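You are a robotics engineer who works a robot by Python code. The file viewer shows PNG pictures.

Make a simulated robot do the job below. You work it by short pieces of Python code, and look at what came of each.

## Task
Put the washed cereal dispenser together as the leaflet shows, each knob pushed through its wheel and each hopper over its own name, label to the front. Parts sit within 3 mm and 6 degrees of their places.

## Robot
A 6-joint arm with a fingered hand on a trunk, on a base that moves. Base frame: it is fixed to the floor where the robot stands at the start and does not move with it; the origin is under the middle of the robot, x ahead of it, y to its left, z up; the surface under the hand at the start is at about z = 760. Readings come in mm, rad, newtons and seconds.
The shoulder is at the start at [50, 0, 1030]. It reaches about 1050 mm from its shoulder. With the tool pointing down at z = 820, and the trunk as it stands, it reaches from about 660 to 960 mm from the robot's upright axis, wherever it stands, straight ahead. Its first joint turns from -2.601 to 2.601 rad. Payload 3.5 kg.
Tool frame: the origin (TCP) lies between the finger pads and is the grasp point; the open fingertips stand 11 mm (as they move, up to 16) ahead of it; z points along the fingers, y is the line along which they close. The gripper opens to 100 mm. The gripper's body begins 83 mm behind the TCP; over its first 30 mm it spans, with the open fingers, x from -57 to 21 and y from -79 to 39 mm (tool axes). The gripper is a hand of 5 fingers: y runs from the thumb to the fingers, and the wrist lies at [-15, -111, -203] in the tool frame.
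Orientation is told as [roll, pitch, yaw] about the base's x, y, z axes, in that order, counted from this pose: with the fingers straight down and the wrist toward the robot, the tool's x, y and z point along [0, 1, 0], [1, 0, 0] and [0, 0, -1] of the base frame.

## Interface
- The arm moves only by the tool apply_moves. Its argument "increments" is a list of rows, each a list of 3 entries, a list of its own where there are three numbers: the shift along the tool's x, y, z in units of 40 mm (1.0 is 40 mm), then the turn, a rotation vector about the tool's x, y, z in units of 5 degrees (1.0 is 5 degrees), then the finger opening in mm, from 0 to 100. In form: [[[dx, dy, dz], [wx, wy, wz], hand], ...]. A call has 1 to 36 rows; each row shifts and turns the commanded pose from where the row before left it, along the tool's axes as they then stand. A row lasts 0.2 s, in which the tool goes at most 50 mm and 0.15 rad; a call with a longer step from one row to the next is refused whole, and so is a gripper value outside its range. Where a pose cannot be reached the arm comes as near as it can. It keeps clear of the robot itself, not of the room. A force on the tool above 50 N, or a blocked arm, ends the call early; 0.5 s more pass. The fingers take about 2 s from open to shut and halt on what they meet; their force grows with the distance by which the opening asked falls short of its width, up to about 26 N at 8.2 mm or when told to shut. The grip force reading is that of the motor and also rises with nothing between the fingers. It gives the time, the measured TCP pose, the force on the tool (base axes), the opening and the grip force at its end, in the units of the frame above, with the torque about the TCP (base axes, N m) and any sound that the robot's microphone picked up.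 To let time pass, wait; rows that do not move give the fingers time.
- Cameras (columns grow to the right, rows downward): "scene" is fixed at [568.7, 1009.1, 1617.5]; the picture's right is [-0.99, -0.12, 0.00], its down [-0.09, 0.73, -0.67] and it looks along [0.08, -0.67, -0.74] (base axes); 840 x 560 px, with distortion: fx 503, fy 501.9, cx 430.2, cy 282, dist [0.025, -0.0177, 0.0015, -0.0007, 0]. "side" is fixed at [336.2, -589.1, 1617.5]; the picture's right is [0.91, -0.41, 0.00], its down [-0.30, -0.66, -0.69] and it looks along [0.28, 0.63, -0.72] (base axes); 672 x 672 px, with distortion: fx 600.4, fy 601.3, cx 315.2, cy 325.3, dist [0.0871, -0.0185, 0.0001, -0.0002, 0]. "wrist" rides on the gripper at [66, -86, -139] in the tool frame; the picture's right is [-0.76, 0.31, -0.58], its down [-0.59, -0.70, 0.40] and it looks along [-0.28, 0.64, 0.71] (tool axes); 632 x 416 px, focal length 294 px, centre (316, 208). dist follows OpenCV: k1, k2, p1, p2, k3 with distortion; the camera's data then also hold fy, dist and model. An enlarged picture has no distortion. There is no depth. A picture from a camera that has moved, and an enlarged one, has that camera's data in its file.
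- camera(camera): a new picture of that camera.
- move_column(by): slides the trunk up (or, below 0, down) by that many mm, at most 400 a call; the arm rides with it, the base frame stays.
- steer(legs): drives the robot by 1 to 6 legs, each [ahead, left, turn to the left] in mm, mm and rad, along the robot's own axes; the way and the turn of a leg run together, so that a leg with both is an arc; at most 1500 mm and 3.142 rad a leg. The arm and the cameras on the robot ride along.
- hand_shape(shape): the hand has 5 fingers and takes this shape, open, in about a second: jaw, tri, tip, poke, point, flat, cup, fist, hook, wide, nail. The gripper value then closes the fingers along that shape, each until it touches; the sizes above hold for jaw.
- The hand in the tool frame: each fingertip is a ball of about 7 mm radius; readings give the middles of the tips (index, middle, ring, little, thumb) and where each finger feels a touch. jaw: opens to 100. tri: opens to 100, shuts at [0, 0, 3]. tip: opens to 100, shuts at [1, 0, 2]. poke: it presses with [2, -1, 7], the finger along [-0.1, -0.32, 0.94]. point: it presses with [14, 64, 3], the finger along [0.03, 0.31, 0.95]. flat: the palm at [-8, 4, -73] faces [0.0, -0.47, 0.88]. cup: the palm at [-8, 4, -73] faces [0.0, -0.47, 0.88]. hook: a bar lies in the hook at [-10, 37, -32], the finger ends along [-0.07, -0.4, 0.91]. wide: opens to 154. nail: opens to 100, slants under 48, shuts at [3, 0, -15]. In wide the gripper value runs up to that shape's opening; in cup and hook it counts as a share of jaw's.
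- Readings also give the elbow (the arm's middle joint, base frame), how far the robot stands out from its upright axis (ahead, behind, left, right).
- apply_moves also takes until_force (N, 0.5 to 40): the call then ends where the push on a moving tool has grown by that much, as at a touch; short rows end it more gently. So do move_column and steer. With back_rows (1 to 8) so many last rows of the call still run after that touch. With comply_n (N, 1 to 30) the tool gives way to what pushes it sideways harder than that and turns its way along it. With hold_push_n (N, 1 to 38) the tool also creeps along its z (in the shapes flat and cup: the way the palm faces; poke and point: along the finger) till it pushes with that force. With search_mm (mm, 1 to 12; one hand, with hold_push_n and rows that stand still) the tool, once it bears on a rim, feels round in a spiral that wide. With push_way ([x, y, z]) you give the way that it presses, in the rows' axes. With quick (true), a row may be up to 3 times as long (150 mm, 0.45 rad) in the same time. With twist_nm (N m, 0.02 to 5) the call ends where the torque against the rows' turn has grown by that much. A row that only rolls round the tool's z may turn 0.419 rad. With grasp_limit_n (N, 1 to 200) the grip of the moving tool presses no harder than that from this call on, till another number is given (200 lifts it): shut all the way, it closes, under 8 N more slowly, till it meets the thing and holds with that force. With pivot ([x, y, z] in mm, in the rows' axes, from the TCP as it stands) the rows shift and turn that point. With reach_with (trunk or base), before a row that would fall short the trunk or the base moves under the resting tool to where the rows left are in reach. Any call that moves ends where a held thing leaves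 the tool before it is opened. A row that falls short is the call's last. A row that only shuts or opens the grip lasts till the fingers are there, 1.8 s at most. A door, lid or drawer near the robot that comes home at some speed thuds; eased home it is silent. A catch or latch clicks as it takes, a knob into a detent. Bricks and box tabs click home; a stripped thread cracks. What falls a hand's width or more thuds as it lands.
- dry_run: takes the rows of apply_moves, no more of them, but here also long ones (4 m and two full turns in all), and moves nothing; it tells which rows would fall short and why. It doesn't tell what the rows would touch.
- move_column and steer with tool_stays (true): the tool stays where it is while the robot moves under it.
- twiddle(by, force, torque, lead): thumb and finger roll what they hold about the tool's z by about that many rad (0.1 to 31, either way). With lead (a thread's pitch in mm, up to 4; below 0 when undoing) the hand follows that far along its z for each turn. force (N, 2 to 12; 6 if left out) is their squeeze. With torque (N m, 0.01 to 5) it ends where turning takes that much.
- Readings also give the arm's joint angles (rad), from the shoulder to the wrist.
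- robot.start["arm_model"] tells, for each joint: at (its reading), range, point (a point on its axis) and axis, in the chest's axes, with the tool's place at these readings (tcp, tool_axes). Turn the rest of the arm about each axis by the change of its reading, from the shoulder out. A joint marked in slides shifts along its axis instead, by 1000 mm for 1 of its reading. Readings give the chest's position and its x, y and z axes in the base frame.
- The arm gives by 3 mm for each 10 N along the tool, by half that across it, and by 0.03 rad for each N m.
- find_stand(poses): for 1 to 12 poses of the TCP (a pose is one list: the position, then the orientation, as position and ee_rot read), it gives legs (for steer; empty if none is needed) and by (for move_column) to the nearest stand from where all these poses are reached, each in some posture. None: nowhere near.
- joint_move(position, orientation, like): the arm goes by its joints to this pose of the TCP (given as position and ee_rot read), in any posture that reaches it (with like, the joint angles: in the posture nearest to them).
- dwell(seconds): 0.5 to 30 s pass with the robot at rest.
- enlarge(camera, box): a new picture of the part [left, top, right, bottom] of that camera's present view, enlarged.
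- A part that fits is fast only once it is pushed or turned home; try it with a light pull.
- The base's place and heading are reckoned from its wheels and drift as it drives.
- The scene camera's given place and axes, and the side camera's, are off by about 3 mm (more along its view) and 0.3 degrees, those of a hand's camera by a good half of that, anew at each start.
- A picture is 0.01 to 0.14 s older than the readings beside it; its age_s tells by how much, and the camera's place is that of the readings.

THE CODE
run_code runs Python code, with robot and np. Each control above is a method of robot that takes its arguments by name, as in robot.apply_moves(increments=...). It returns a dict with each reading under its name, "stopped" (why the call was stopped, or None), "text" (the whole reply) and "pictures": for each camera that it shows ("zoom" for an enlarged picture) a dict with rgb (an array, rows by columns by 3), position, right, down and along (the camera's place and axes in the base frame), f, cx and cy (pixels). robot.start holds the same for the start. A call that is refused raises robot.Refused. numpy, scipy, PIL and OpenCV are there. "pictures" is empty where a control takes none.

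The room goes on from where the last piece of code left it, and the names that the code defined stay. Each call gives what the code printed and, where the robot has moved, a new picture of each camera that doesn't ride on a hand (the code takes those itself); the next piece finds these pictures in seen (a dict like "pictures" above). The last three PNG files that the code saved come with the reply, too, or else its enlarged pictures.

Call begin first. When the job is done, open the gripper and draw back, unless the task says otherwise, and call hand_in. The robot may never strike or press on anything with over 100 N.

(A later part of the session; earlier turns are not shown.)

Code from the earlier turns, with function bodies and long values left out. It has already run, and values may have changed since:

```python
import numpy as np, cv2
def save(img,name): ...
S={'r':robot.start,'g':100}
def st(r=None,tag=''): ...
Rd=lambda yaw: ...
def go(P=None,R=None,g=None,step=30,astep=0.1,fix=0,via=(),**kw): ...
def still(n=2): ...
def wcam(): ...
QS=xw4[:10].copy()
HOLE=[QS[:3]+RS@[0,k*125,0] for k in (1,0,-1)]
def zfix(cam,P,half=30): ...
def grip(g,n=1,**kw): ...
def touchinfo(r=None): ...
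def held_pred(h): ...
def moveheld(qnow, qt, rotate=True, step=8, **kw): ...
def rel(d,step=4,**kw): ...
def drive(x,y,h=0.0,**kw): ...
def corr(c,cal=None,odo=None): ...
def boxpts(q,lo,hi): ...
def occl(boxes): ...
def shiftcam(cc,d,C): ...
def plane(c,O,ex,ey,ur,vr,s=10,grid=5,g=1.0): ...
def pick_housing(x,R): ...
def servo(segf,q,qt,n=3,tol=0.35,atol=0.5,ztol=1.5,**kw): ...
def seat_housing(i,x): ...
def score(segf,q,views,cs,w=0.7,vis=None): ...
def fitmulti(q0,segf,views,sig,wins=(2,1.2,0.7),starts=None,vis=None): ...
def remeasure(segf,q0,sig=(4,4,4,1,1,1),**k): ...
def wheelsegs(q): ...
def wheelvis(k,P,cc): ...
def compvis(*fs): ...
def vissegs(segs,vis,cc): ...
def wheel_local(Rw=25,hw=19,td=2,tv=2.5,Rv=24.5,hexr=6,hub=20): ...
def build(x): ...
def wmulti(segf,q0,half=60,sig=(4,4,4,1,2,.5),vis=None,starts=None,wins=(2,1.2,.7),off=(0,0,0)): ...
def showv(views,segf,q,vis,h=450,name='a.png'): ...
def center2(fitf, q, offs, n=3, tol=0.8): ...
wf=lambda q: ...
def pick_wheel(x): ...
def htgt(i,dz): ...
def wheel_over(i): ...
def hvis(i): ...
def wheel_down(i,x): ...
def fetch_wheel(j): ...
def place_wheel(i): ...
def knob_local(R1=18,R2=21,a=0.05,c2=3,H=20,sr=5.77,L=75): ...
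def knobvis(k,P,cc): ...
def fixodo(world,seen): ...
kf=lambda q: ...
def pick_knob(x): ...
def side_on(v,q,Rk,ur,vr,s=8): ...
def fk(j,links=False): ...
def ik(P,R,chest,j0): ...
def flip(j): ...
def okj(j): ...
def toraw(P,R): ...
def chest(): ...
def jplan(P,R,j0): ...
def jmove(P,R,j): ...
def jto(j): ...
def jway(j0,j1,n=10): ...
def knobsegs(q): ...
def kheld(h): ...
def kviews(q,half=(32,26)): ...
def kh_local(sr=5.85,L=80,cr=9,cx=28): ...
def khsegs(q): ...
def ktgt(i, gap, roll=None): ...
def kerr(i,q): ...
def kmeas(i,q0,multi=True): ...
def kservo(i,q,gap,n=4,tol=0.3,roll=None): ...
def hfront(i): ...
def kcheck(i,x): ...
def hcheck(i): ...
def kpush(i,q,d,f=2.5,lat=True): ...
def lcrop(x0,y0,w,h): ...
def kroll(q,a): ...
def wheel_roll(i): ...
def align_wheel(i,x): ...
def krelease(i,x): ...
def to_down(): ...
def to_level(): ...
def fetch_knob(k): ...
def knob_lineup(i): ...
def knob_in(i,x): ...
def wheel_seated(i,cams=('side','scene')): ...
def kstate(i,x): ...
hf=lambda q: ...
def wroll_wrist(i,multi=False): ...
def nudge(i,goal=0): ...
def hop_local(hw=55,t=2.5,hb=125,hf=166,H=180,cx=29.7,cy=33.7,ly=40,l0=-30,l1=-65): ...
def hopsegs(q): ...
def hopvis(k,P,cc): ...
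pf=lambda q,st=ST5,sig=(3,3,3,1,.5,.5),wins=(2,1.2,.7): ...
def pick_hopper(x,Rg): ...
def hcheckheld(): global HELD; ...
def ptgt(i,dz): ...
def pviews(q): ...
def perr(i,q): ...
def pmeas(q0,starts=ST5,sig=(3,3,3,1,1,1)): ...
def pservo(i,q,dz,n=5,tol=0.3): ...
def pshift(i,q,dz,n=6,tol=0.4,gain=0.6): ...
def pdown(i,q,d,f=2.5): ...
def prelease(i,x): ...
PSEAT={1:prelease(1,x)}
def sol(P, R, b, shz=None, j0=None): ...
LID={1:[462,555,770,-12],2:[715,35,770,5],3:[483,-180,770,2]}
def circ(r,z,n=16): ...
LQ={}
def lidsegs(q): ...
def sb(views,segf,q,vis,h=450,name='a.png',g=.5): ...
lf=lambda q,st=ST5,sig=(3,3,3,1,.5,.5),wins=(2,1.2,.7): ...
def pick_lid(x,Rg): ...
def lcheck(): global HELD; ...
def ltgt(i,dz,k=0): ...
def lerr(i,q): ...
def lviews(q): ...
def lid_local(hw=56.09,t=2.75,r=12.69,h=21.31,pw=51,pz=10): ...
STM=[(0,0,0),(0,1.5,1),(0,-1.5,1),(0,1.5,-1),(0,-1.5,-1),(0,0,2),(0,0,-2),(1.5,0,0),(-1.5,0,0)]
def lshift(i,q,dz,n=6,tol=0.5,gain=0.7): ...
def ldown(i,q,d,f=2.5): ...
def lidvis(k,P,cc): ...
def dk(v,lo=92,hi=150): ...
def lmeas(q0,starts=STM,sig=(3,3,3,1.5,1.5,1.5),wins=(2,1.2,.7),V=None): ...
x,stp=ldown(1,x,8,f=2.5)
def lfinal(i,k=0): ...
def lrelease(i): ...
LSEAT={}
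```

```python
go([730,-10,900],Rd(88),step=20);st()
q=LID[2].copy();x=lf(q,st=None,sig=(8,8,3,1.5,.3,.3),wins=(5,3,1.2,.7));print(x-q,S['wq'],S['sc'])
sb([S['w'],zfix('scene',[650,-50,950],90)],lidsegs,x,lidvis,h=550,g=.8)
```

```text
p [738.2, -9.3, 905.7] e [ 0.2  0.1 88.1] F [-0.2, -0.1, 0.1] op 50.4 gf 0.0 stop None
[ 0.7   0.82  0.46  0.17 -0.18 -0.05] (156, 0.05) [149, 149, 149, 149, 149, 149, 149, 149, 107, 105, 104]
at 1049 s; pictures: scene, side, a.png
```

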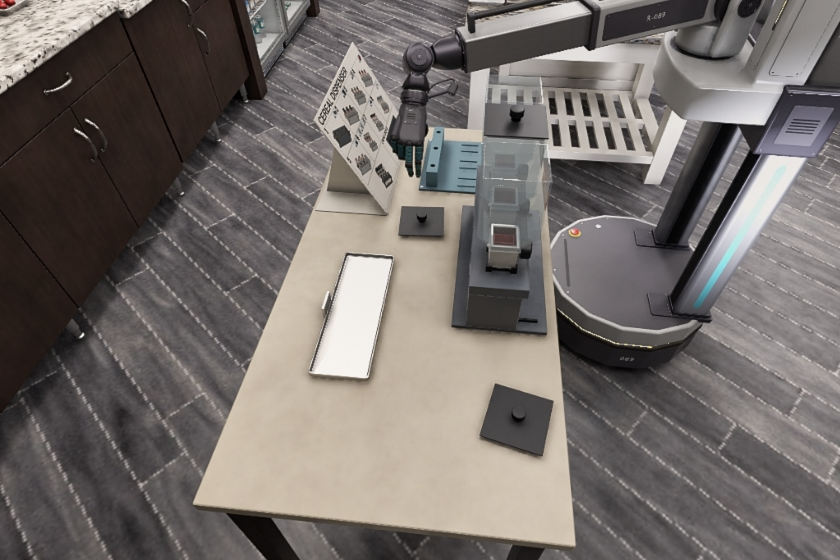

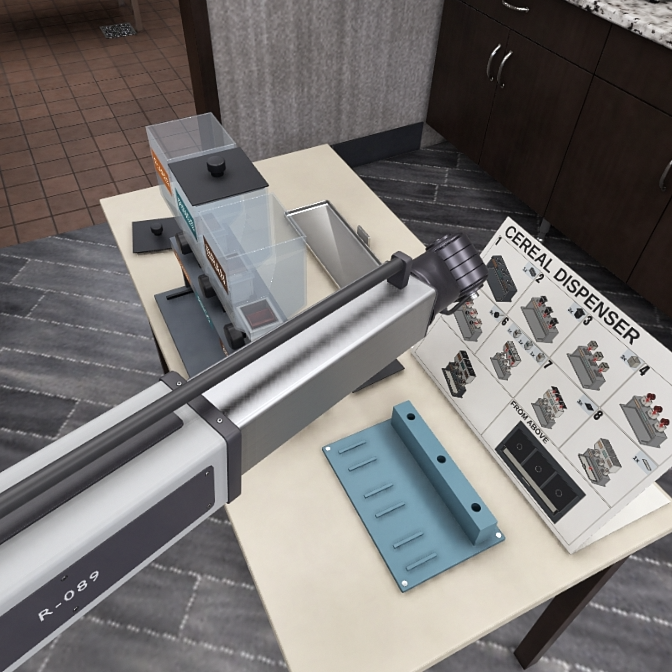

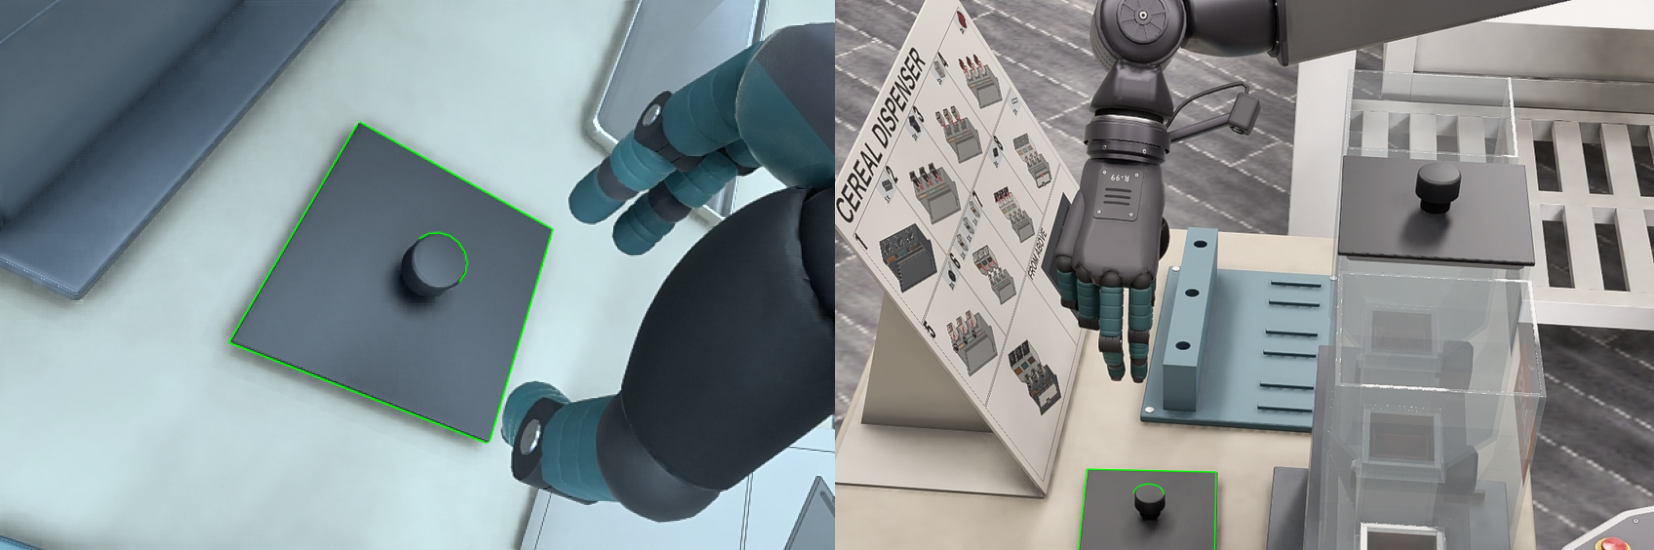

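```python
Rg=Rd(88)
go(q[:3]+[0,0,75],Rg,step=12);still(2);st()
x=lf(q,st=None,sig=(6,6,3,1.5,.3,.3),wins=(4,2,1.2,.7));print(x-q,S['wq']);fixodo(q,x)
HELD=pick_lid(q.copy(),Rg)
sb([S['w'],zfix('scene',held_pred(HELD)[:3]+[-40,0,80],80)],lidsegs,held_pred(HELD),lidvis,h=550,g=.7)
```

```text
p [717.6, 35.8, 842.4] e [-0.3 -0.1 88.1] F [0.3, -0.4, 0.1] op 50.4 gf 0.1 stop None
[ 0.68  1.13 -0.93  0.18 -0.06  0.01] (151, 0.02)
 c [ 0.57 -1.29 -1.32] (114, 0.02)
 c [-1.14  1.19 -3.4 ] (118, 0.03)
 c [-0.68 -2.07  0.46] (117, 0.02)
 p [719.5, 37.2, 785.1] e [-0.3 -0.2 88.1] F [0.4, -0.7, -0.2] op 20.6 gf 10.8 stop None
['fingertips: [[9.2, 14.9, 3.8], [-8.7, 16.8, 2.6], [-22.8, -19.7, -55.2], [-31.5, -16.7, -61.9], [0.3, -17.4, 3.8]]', 'touch: [[5.8, 11.0, 3.7], [-8.3, 11.8, 2.6], -, -, [-0.6, -12.7, 2.8]]']
[-0.11 -1.21 16.8 ] [ 5.3  -0.11  0.02] (120, 0.02)
[0.02, 0.05, -0.55] [-0.01, 0.03, 0.0]
[-1.16  0.44 14.93] [ 5.44 -0.74 -1.06] (120, 0.02)
 p [718.1, 35.5, 795.8] e [-0.3 -0.1 88.1] F [0.2, -0.2, -0.6] op 20.5 gf 10.6 stop None
touch: [[5.8, 11.7, 4.5], [-6.4, 12.3, 3.4], -, -, [0.3, -11.8, 2.6]]
at 1065 s; pictures: scene, side, a.png
```

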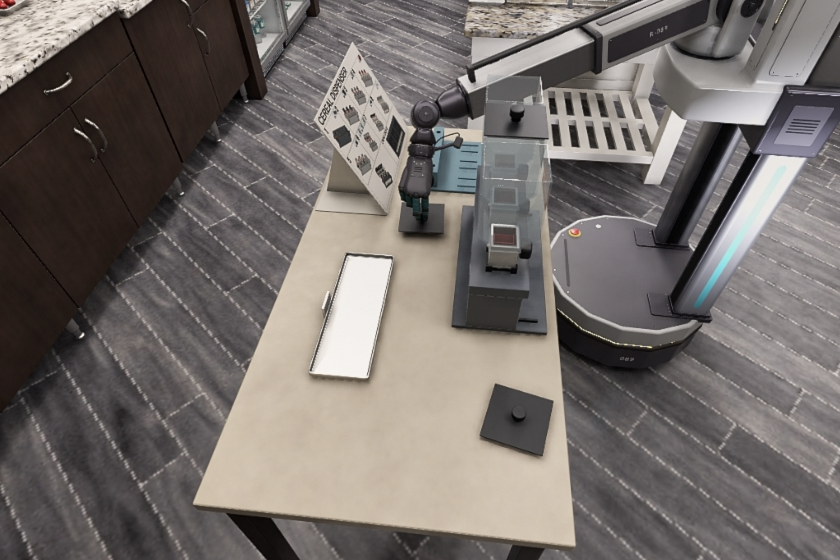

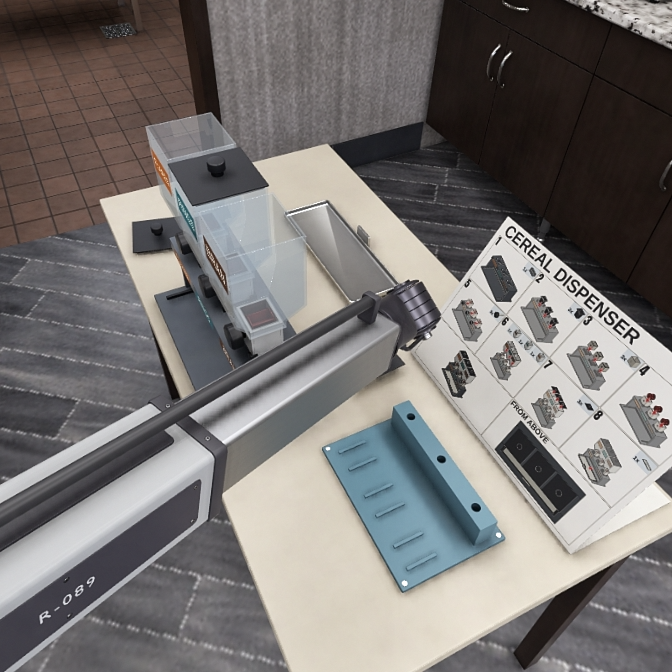

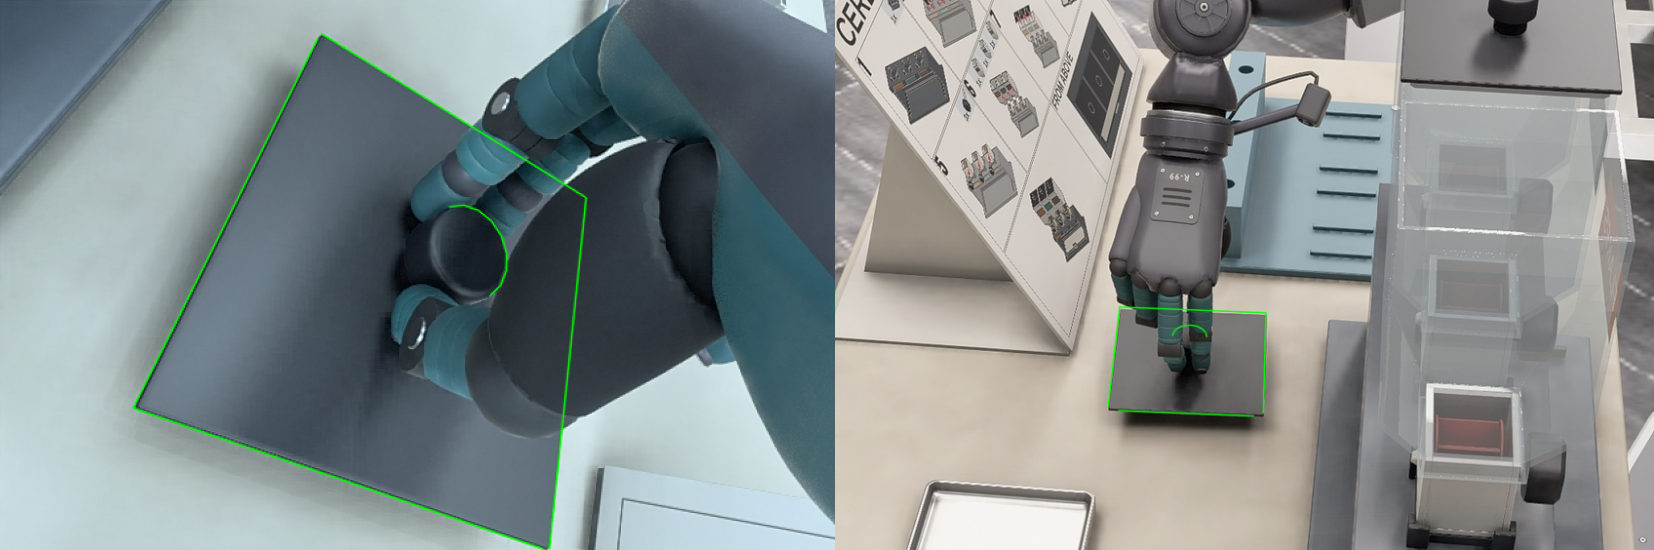

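```python
rel([3,-10,60],step=10);go([728,-10,920],step=15);go([728,-20,1225],step=22);lcheck()
go([690,-400,1230],Rd(-4),step=25,astep=.08);lcheck()
drive(-160,0,0);x=lcheck();print(x)
k=round((x[3]-PSEAT[2][3])/90);print(k)
moveheld(held_pred(HELD),ltgt(2,55,k),step=15,astep=.05)
moveheld(held_pred(HELD),ltgt(2,30,k),step=12,astep=.05);still(2);q0=lcheck()
x=lmeas(q0,starts=[(a,b,c) for a in (-3,0,3) for b in (-4,0,4) for c in (-1.5,1.5)],sig=(5,5,5,2,2,2),wins=(3,2,1.2,.7));print(x-q0,lerr(2,x),S['sc'])
sb(S['V'],lidsegs,x,lidvis,h=650,g=.7)
```

```text
held [-1.25  0.98 15.36] [ 0.28 -0.51  0.56] (122, 0.02) 11.7
held [-2.22  1.44 14.45] [ 0.6  -0.52 -0.98] (123, 0.04) 12.5
base [-159.1   -17.5     0.01] None
held [-1.52 -0.79 14.69] [-0.82  1.07  0.69] (106, 0.02) 12.1
[ 529.03  -14.5  1215.52  -86.36   -0.85   -0.53]
-1
held [-1.95  0.05 15.47] [-0.21  0.05  0.18] (122, 0.03) 12.0
[-0.9   5.14  0.63 -0.25 -0.26  0.47] [ 0.07  5.36 28.65  0.01  0.96  0.33] [186, 186, 186, 185, 184, 183, 181, 181, 175, 172, 172, 164, 151, 151, 143, 127, 126, 118]
at 1083 s; pictures: scene, side, a.png
```

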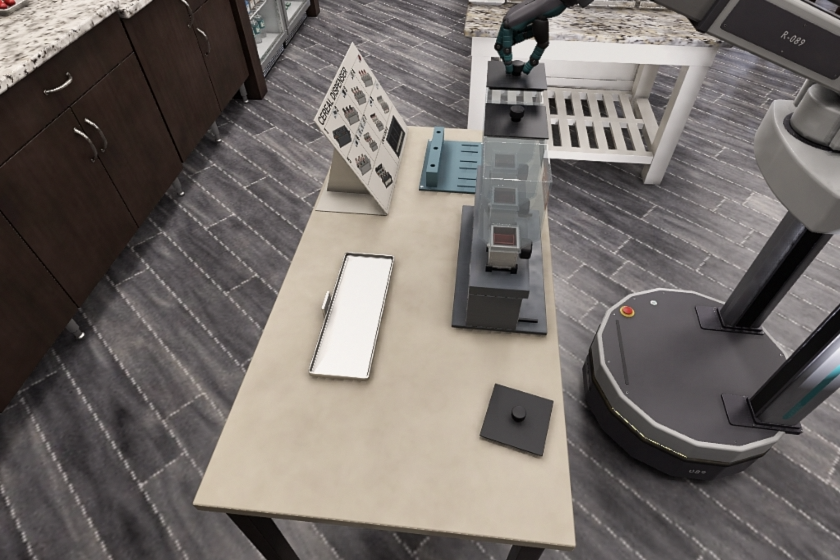

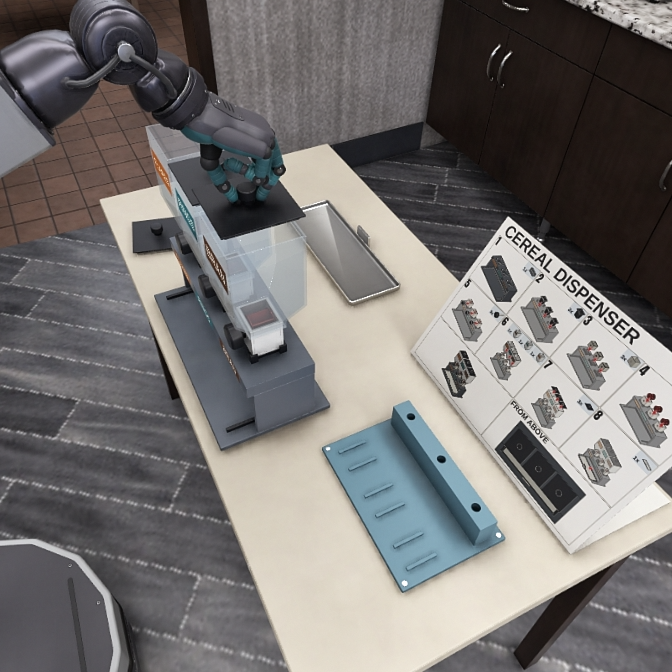

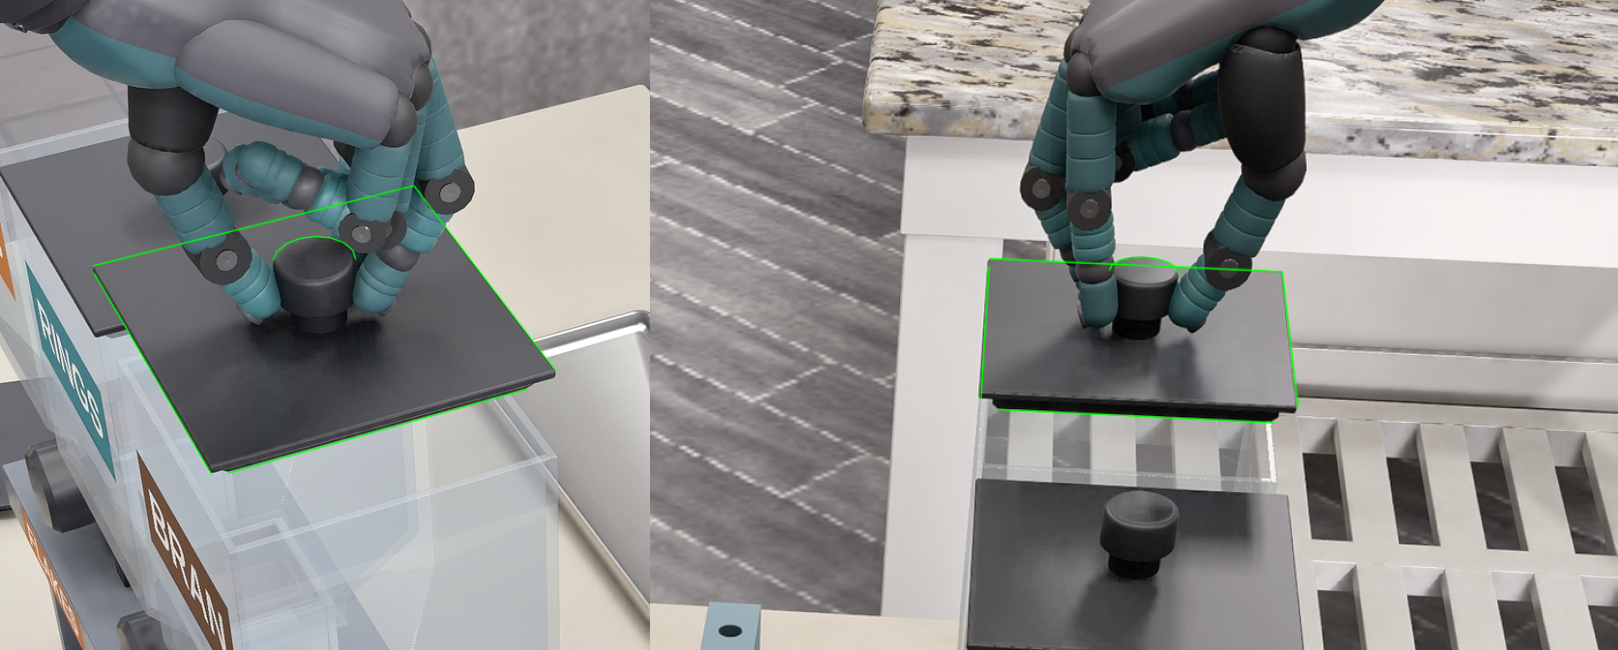

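```python
fixodo(x,q0)
moveheld(x,ltgt(2,17,k),step=5);still(2);x=lmeas(ltgt(2,17,k));print(lerr(2,x),S['sc'])
x=lshift(2,x,10.5,tol=0.6)
sb(S['V'],lidsegs,x,lidvis,h=670,g=.7)
```

```text
[-0.36  0.91 16.67  0.01  0.07  0.15] [193, 192, 191, 191, 191, 191, 191, 191, 182]
 lid [-0.39 -1.13 10.85 -0.08  0.01  0.12] [195, 195, 195]
 lid [ 0.55 -0.46 10.65 -0.12 -0.01  0.13] [196, 195, 195]
at 1087 s; pictures: scene, side, a.png
```

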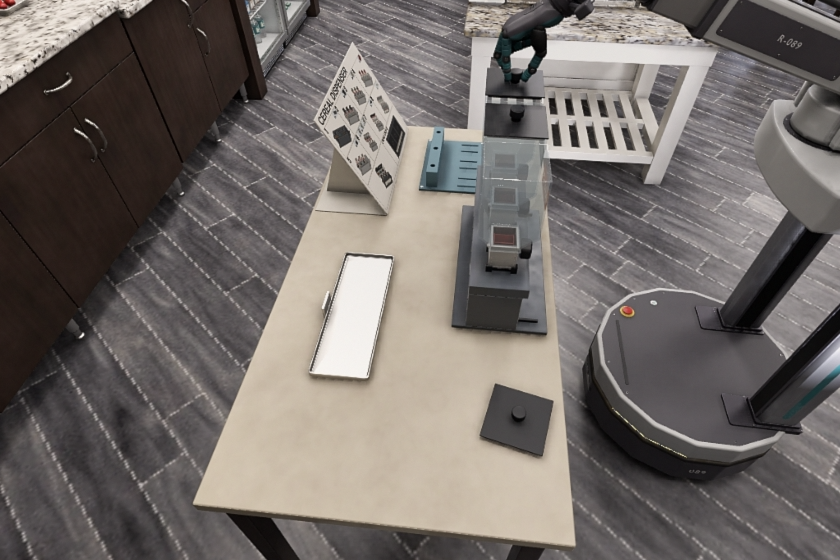

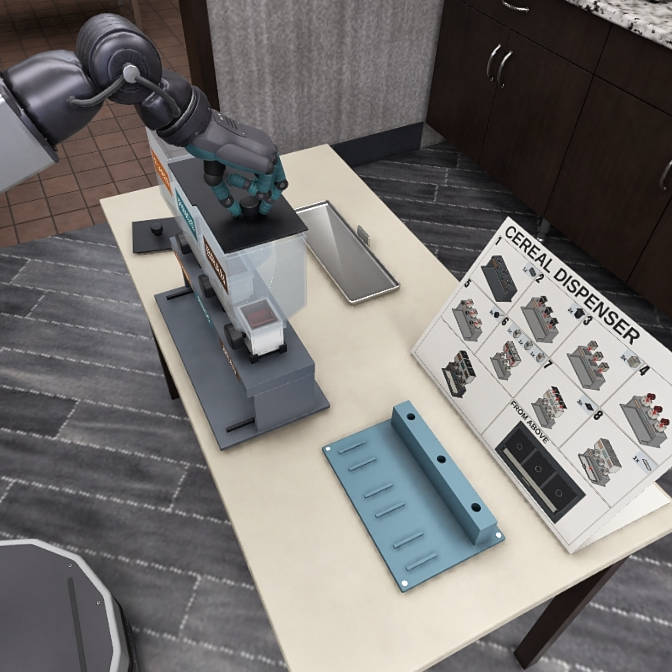

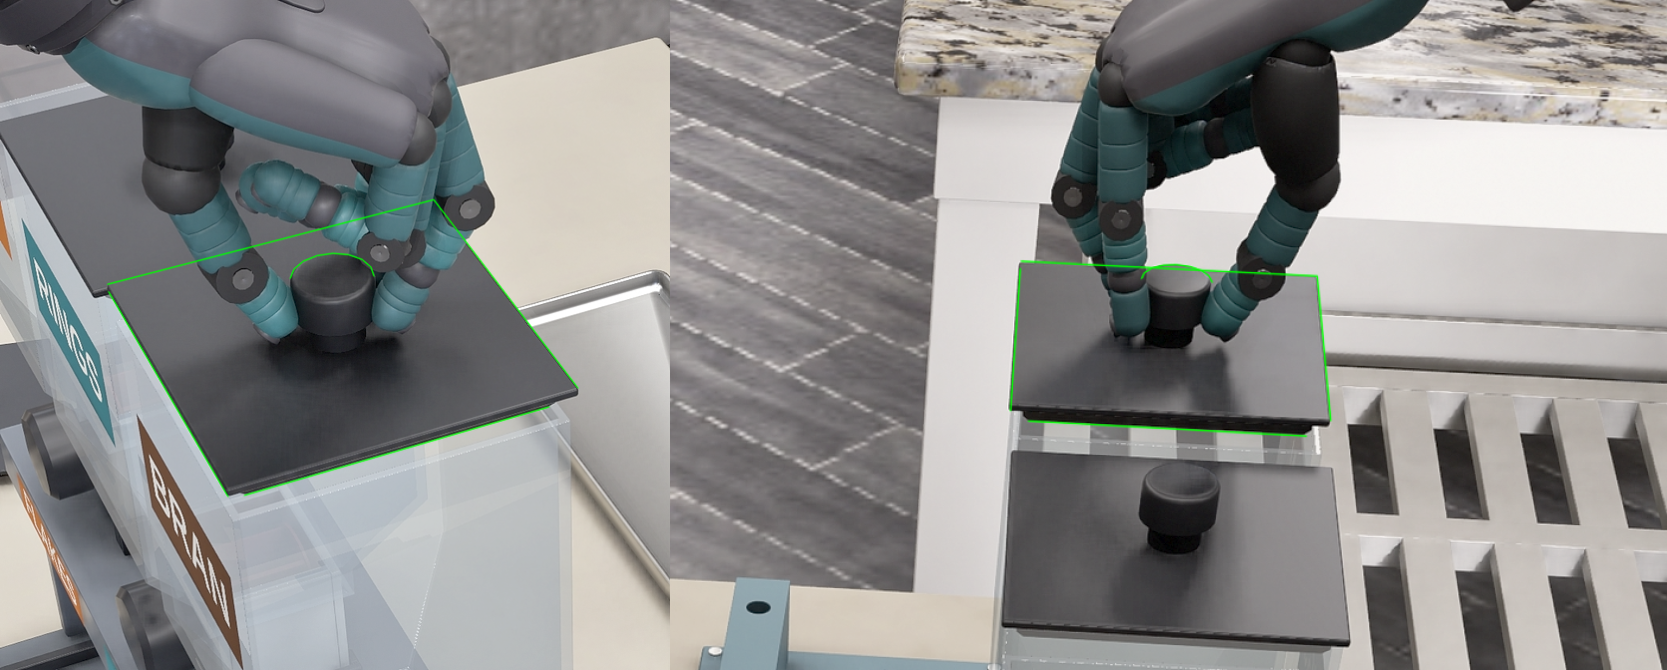

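```python
x,stp=ldown(2,x,6.5,f=2)
if not stp and np.abs(lerr(2,x)[4:]).max()<1.2:
    LQ['plug']=False;x,stp=ldown(2,x,8,f=2.5);LQ['plug']=True
sb(S['V'],lidsegs,x,lidvis,h=670,g=.7)
```

```text
down [-0.05  0.9   4.36 -0.73 -0.42 -0.75] [193, 187]  [-0.14, -0.29, -0.51]
down [ 0.58  2.04 -1.49  0.1  -0.06 -0.13] [215, 215] stop [0.04, 0.14, 0.66]
at 1092 s; pictures: scene, side, a.png
```

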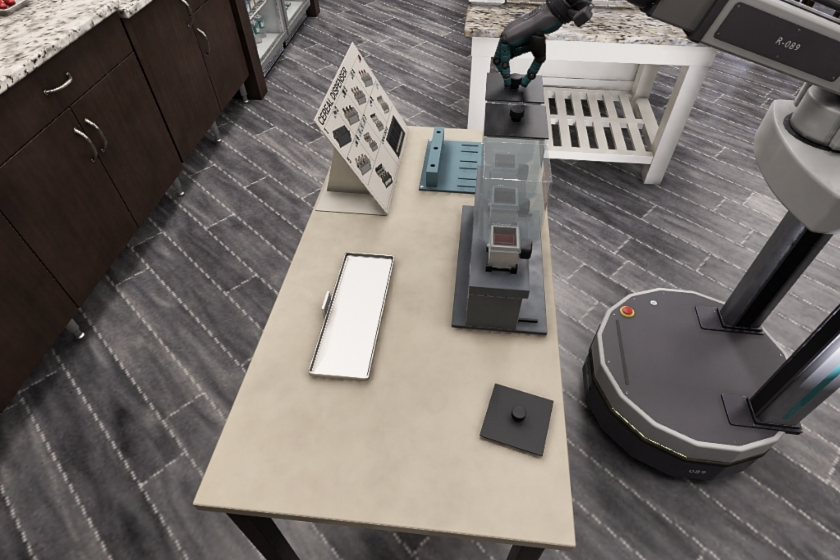

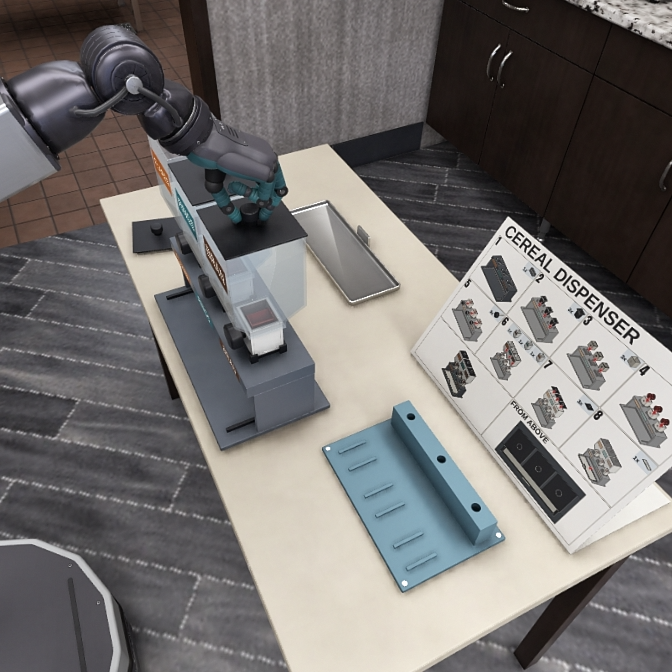

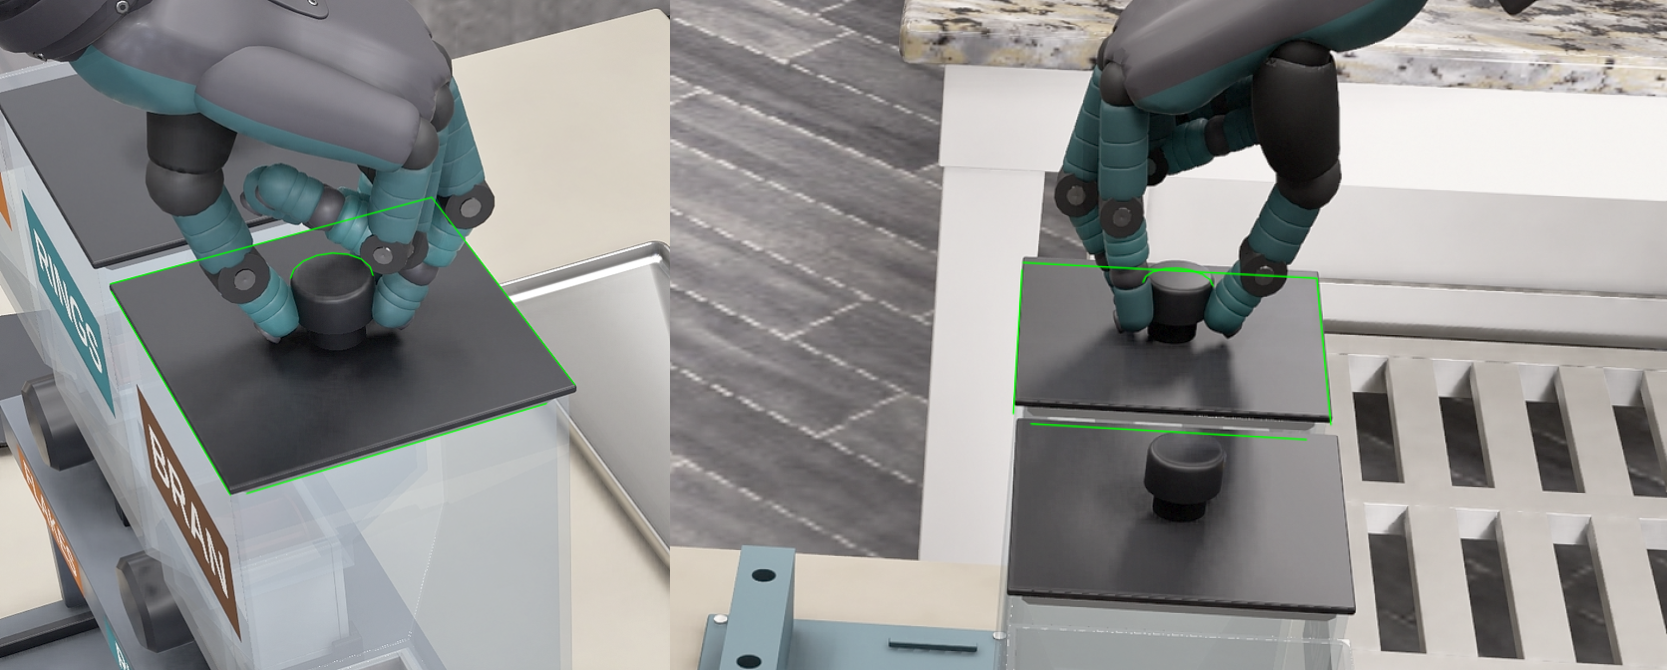

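```python
LSEAT[2]=lrelease(2)
```

```text
fingertips: [[7.2, 29.8, 2.8], [-8.7, 30.2, 4.0], [-22.4, -17.2, -39.9], [-32.3, -16.7, -48.5], [0.1, -30.5, 2.7]]
 p [531.5, 32.2, 1172.7] e [ 0.4 -0.9 -6. ] F [-0.5, 0.5, 0.1] op 46.0 gf 0.0 stop None
final [ 0.56 -0.1   0.2  -0.26  0.06 -0.04] [ 1.76 -0.94  0.25 -0.38  0.06 -0.04] [235, 235, 235, 235, 235, 235, 235, 234, 233]
at 1100 s; pictures: scene, side, a.png
```

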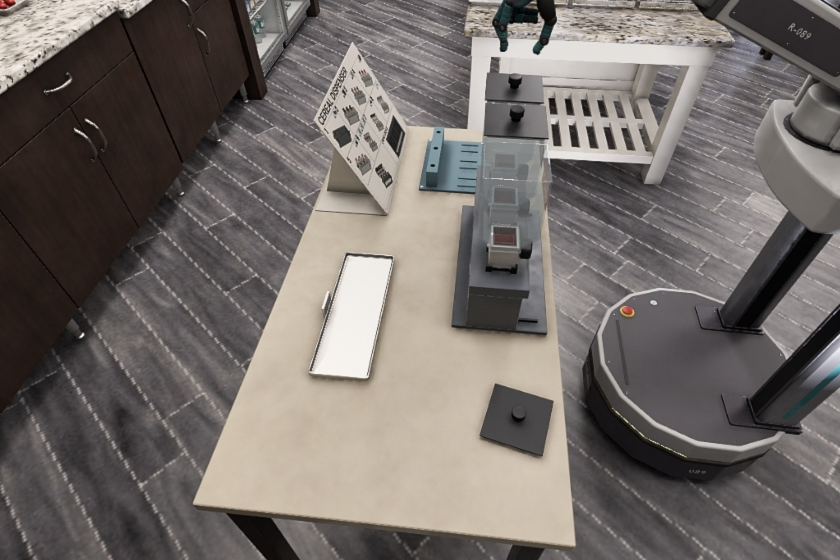

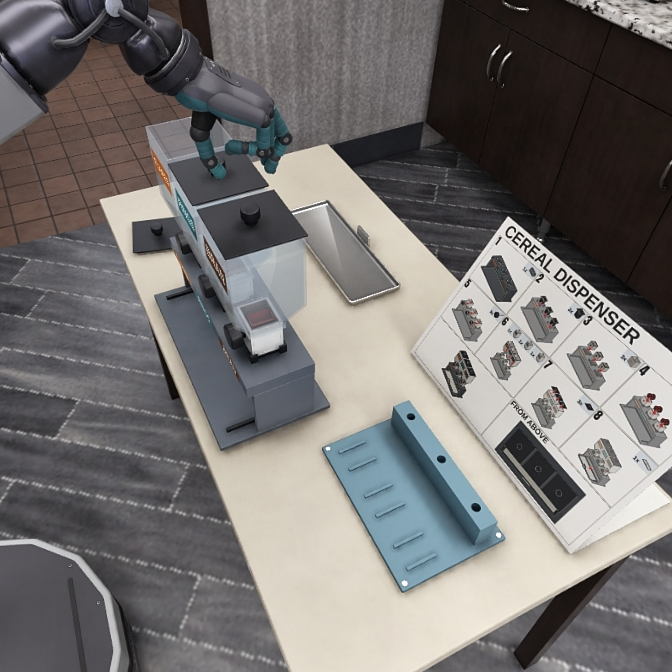

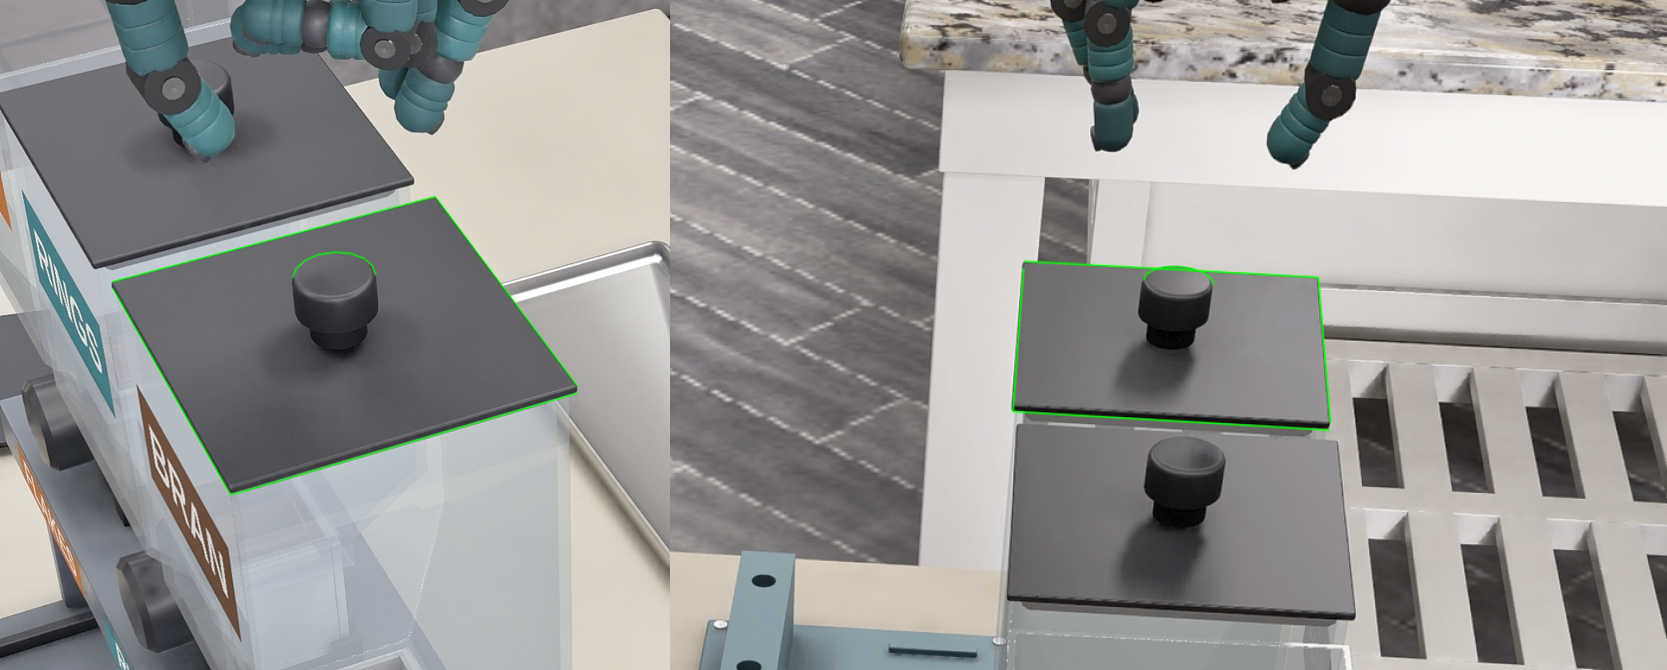

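```python
rel([0,0,25],step=15)
drive(-165,380,0)
q=LID[1].copy();Rg=Rd(q[3])
go([q[0],q[1],1000],Rg,via=[([q[0]+20,q[1],1230],Rg)],step=25);go(q[:3]+[0,0,75],Rg,step=20);still(2);st()
x=lf(q,st=None,sig=(8,8,3,1.5,.3,.3),wins=(5,3,1.2,.7));print(x,x-q,S['wq'],S['sc'])
sb([S['w']],lidsegs,x,lidvis,h=500,g=.7)
```

```text
base [-161.1  383.     0. ] None
 p [470.2, 550.5, 841.9] e [ -0.2   0.1 -11.9] F [0.6, 0.2, -1.0] op 46.0 gf 0.1 stop None
[464.7  552.25 769.88 -11.53  -0.07   0.11] [ 0.22 -0.04  1.71  0.28 -0.07  0.11] (151, 0.05) [141, 141, 141, 141, 141, 141, 141, 141, 131, 104, 102]
at 1110 s; pictures: scene, side, a.png
```

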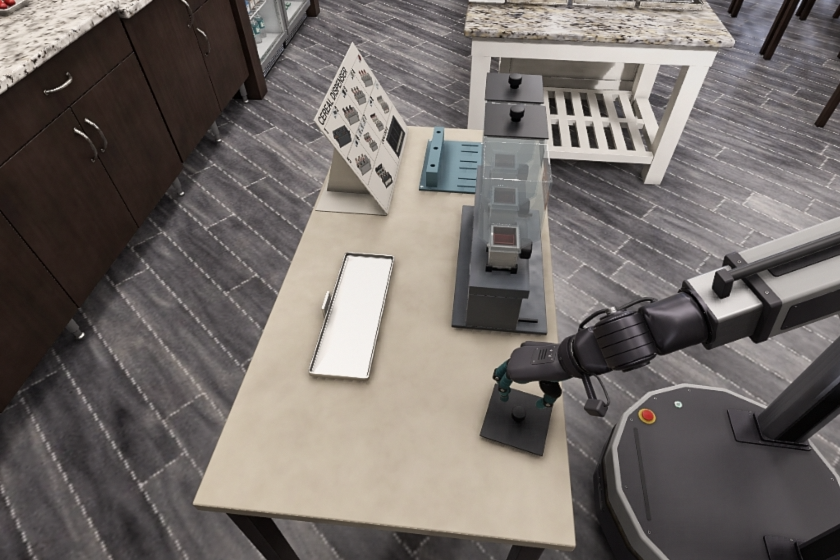

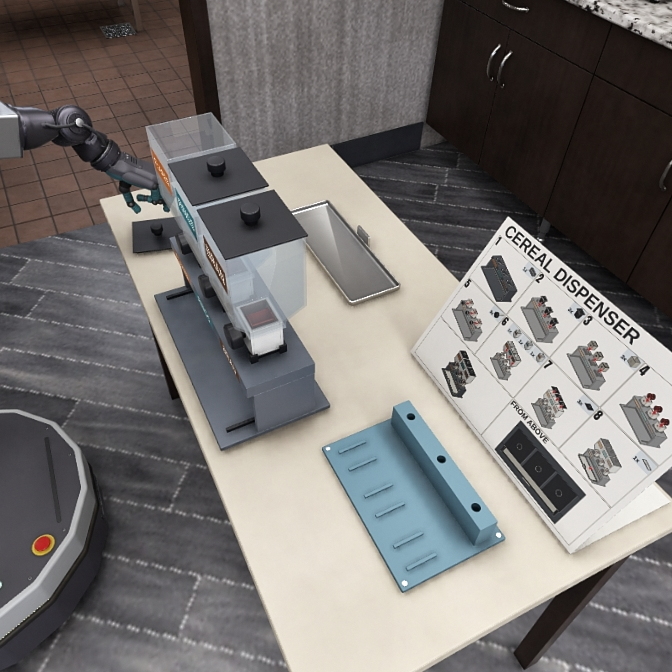

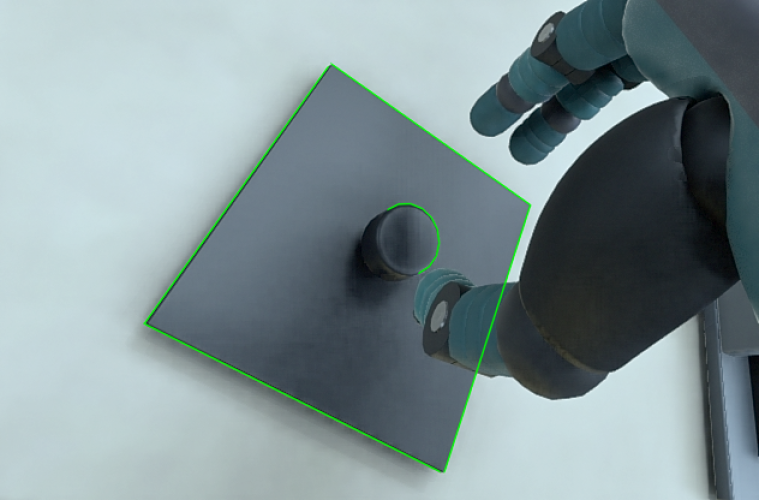

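```python
fixodo(q,x)
HELD=pick_lid(q.copy(),Rg)
if abs(HELD[0][2]-17)<3.5:
    rel([0,0,60],step=10);go([490,545,1215],Rd(0),step=22);lcheck()
    moveheld(held_pred(HELD),ltgt(0,55),step=18,astep=.05)
    moveheld(held_pred(HELD),ltgt(0,30),step=12,astep=.05);still(2);q0=lcheck()
    x=lmeas(q0,starts=[(a,b,c) for a in (-3,0,3) for b in (-4,0,4) for c in (-1.5,1.5)],sig=(5,5,5,2,2,2),wins=(3,2,1.2,.7));print(x-q0,lerr(0,x),S['sc'])
    sb(S['V'],lidsegs,x,lidvis,h=650,g=.7)
```

```text
c [-2.06  0.56  1.44] (108, 0.01)
 c [ 1.16 -1.01  0.94] (112, 0.02)
 c [ 1.02 -1.07  0.87] (112, 0.02)
 p [467.7, 551.1, 785.6] e [ -0.2   0.1 -11.9] F [0.1, -0.3, 0.5] op 15.4 gf 8.3 stop None
['fingertips: [[9.8, 15.1, 4.3], [-9.1, 17.0, 4.6], [-22.5, -20.6, -54.0], [-32.3, -18.7, -61.5], [-0.6, -18.0, 2.1]]', 'touch: [[6.5, 10.7, 3.8], [-7.0, 11.5, 5.1], -, -, [-0.5, -13.8, 4.4]]']
[-1.06  1.4  16.95] [-11.13  -0.02   0.23] (116, 0.02)
[-0.03, -0.33, -0.53] [-0.01, 0.0, 0.0]
[ 0.28  0.23 16.64] [-10.52   0.56   0.31] (106, 0.02)
 p [468.7, 551.3, 797.4] e [ -0.2   0.1 -11.9] F [-0.6, 0.1, 0.0] op 17.1 gf 12.0 stop None
touch: [[7.3, 10.6, 3.8], [-5.9, 11.8, 3.3], -, -, [-0.4, -12.4, 2.6]]
held [-1.03  0.01 16.12] [-0.45 -0.03 -2.94] (109, 0.03) 11.7
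held [-0.33 -0.14 17.36] [0.15 0.74 2.36] (115, 0.03) 12.4
[ 0.37  3.96 -0.07 -0.25 -0.12 -0.3 ] [-0.25  3.96 28.62  2.32 -0.04  0.21] [192, 191, 187, 187, 187, 186, 169, 169, 168, 168, 168, 168, 164, 163, 163, 163, 162, 129]
at 1135 s; pictures: scene, side, a.png
```

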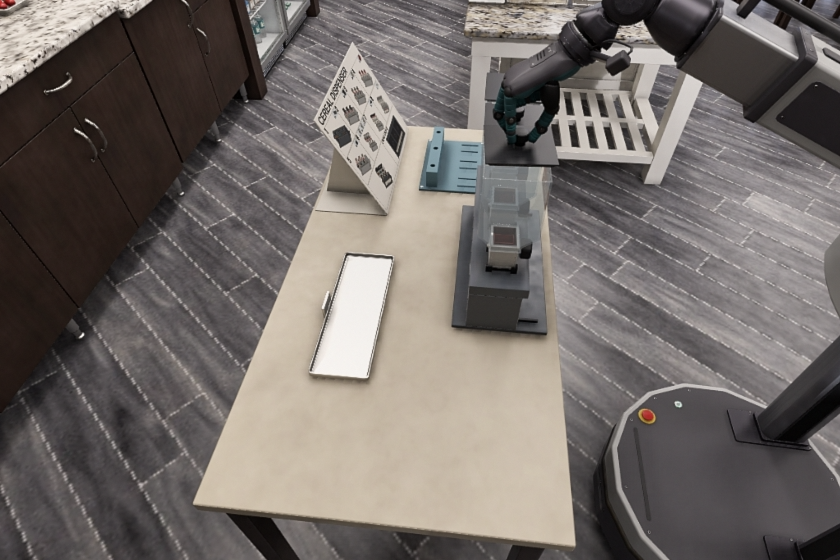

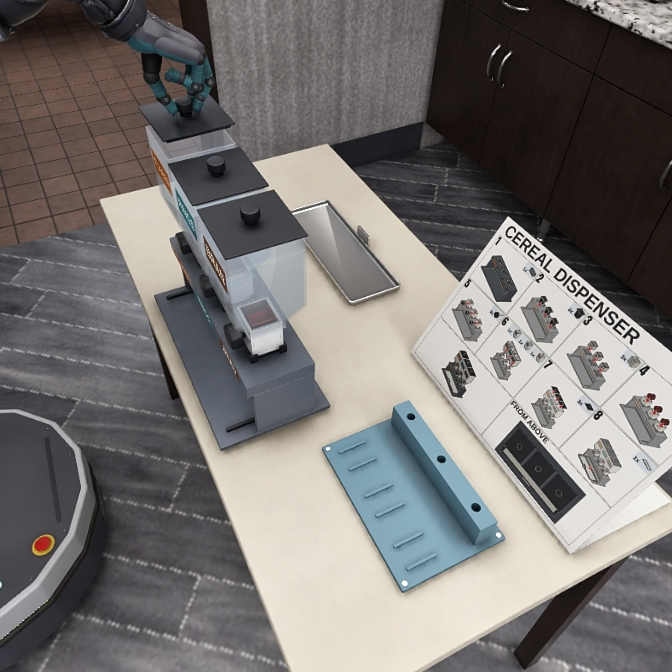

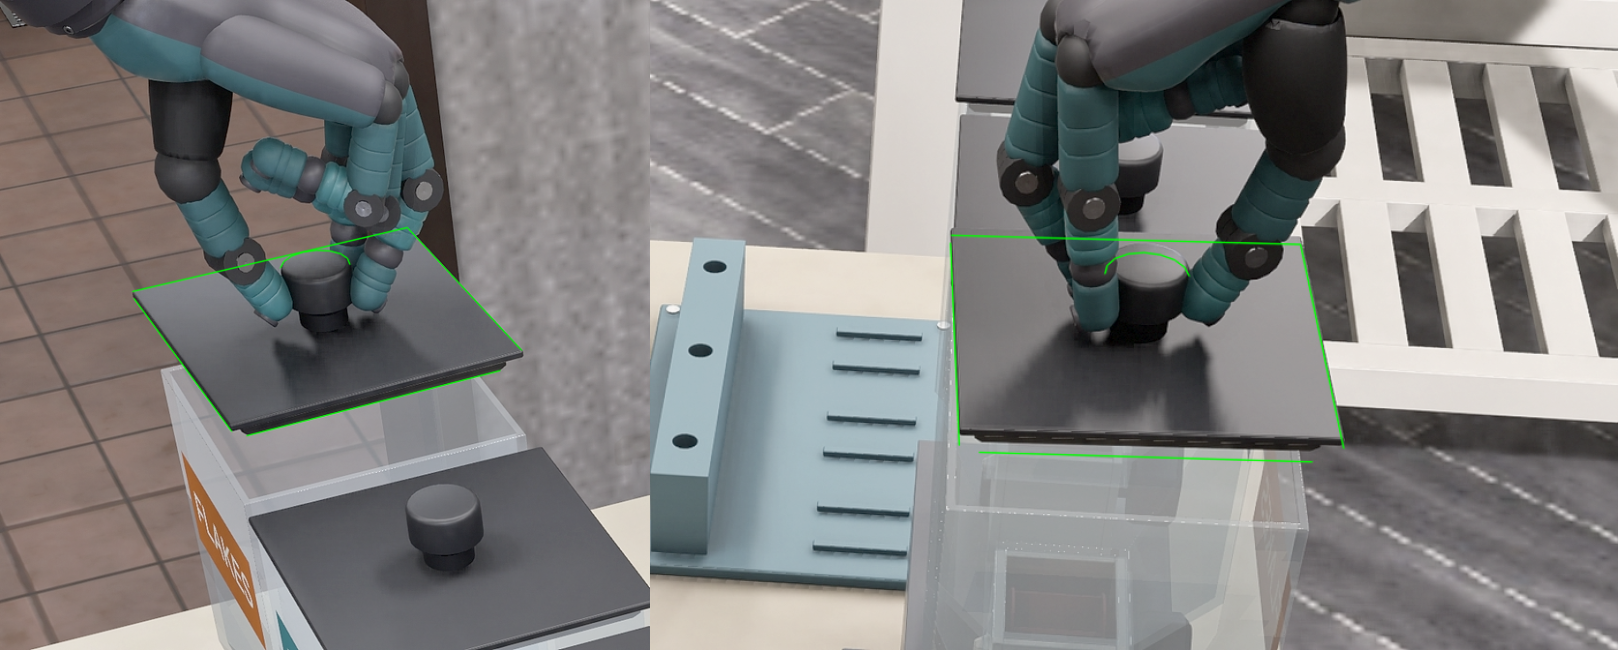

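```python
LL=lid_local(56.15,2.75,12.69,21.33,50.5,8.7)
def lmeas(q0,starts=STM,sig=(3,3,3,1.5,1.5,1.5),wins=(2,1.2,.7),V=None):
    V=V or lviews(q0);S['V']=V;D=[dk(V[0],55,150),dk(V[1],55,140)];S['D']=D
    x,Es=fitmulti(q0,lidsegs,D,sig,wins=wins,vis=lidvis,starts=starts);return x
x=lmeas(q0,starts=[(0,b,c) for b in (-2,0,2,4) for c in (-2,0,2)],V=S['V']);print(x-q0,lerr(0,x),S['sc'])
sb(S['V'],lidsegs,x,lidvis,h=670,g=.7)
```

```text
[ 0.13  1.09  1.24 -0.23  0.01 -0.31] [-0.61  1.12 29.94  2.34  0.08  0.2 ] [208, 208, 207, 207, 207, 206, 203, 201, 194, 193, 188, 182]
at 1135 s; pictures: a.png
```

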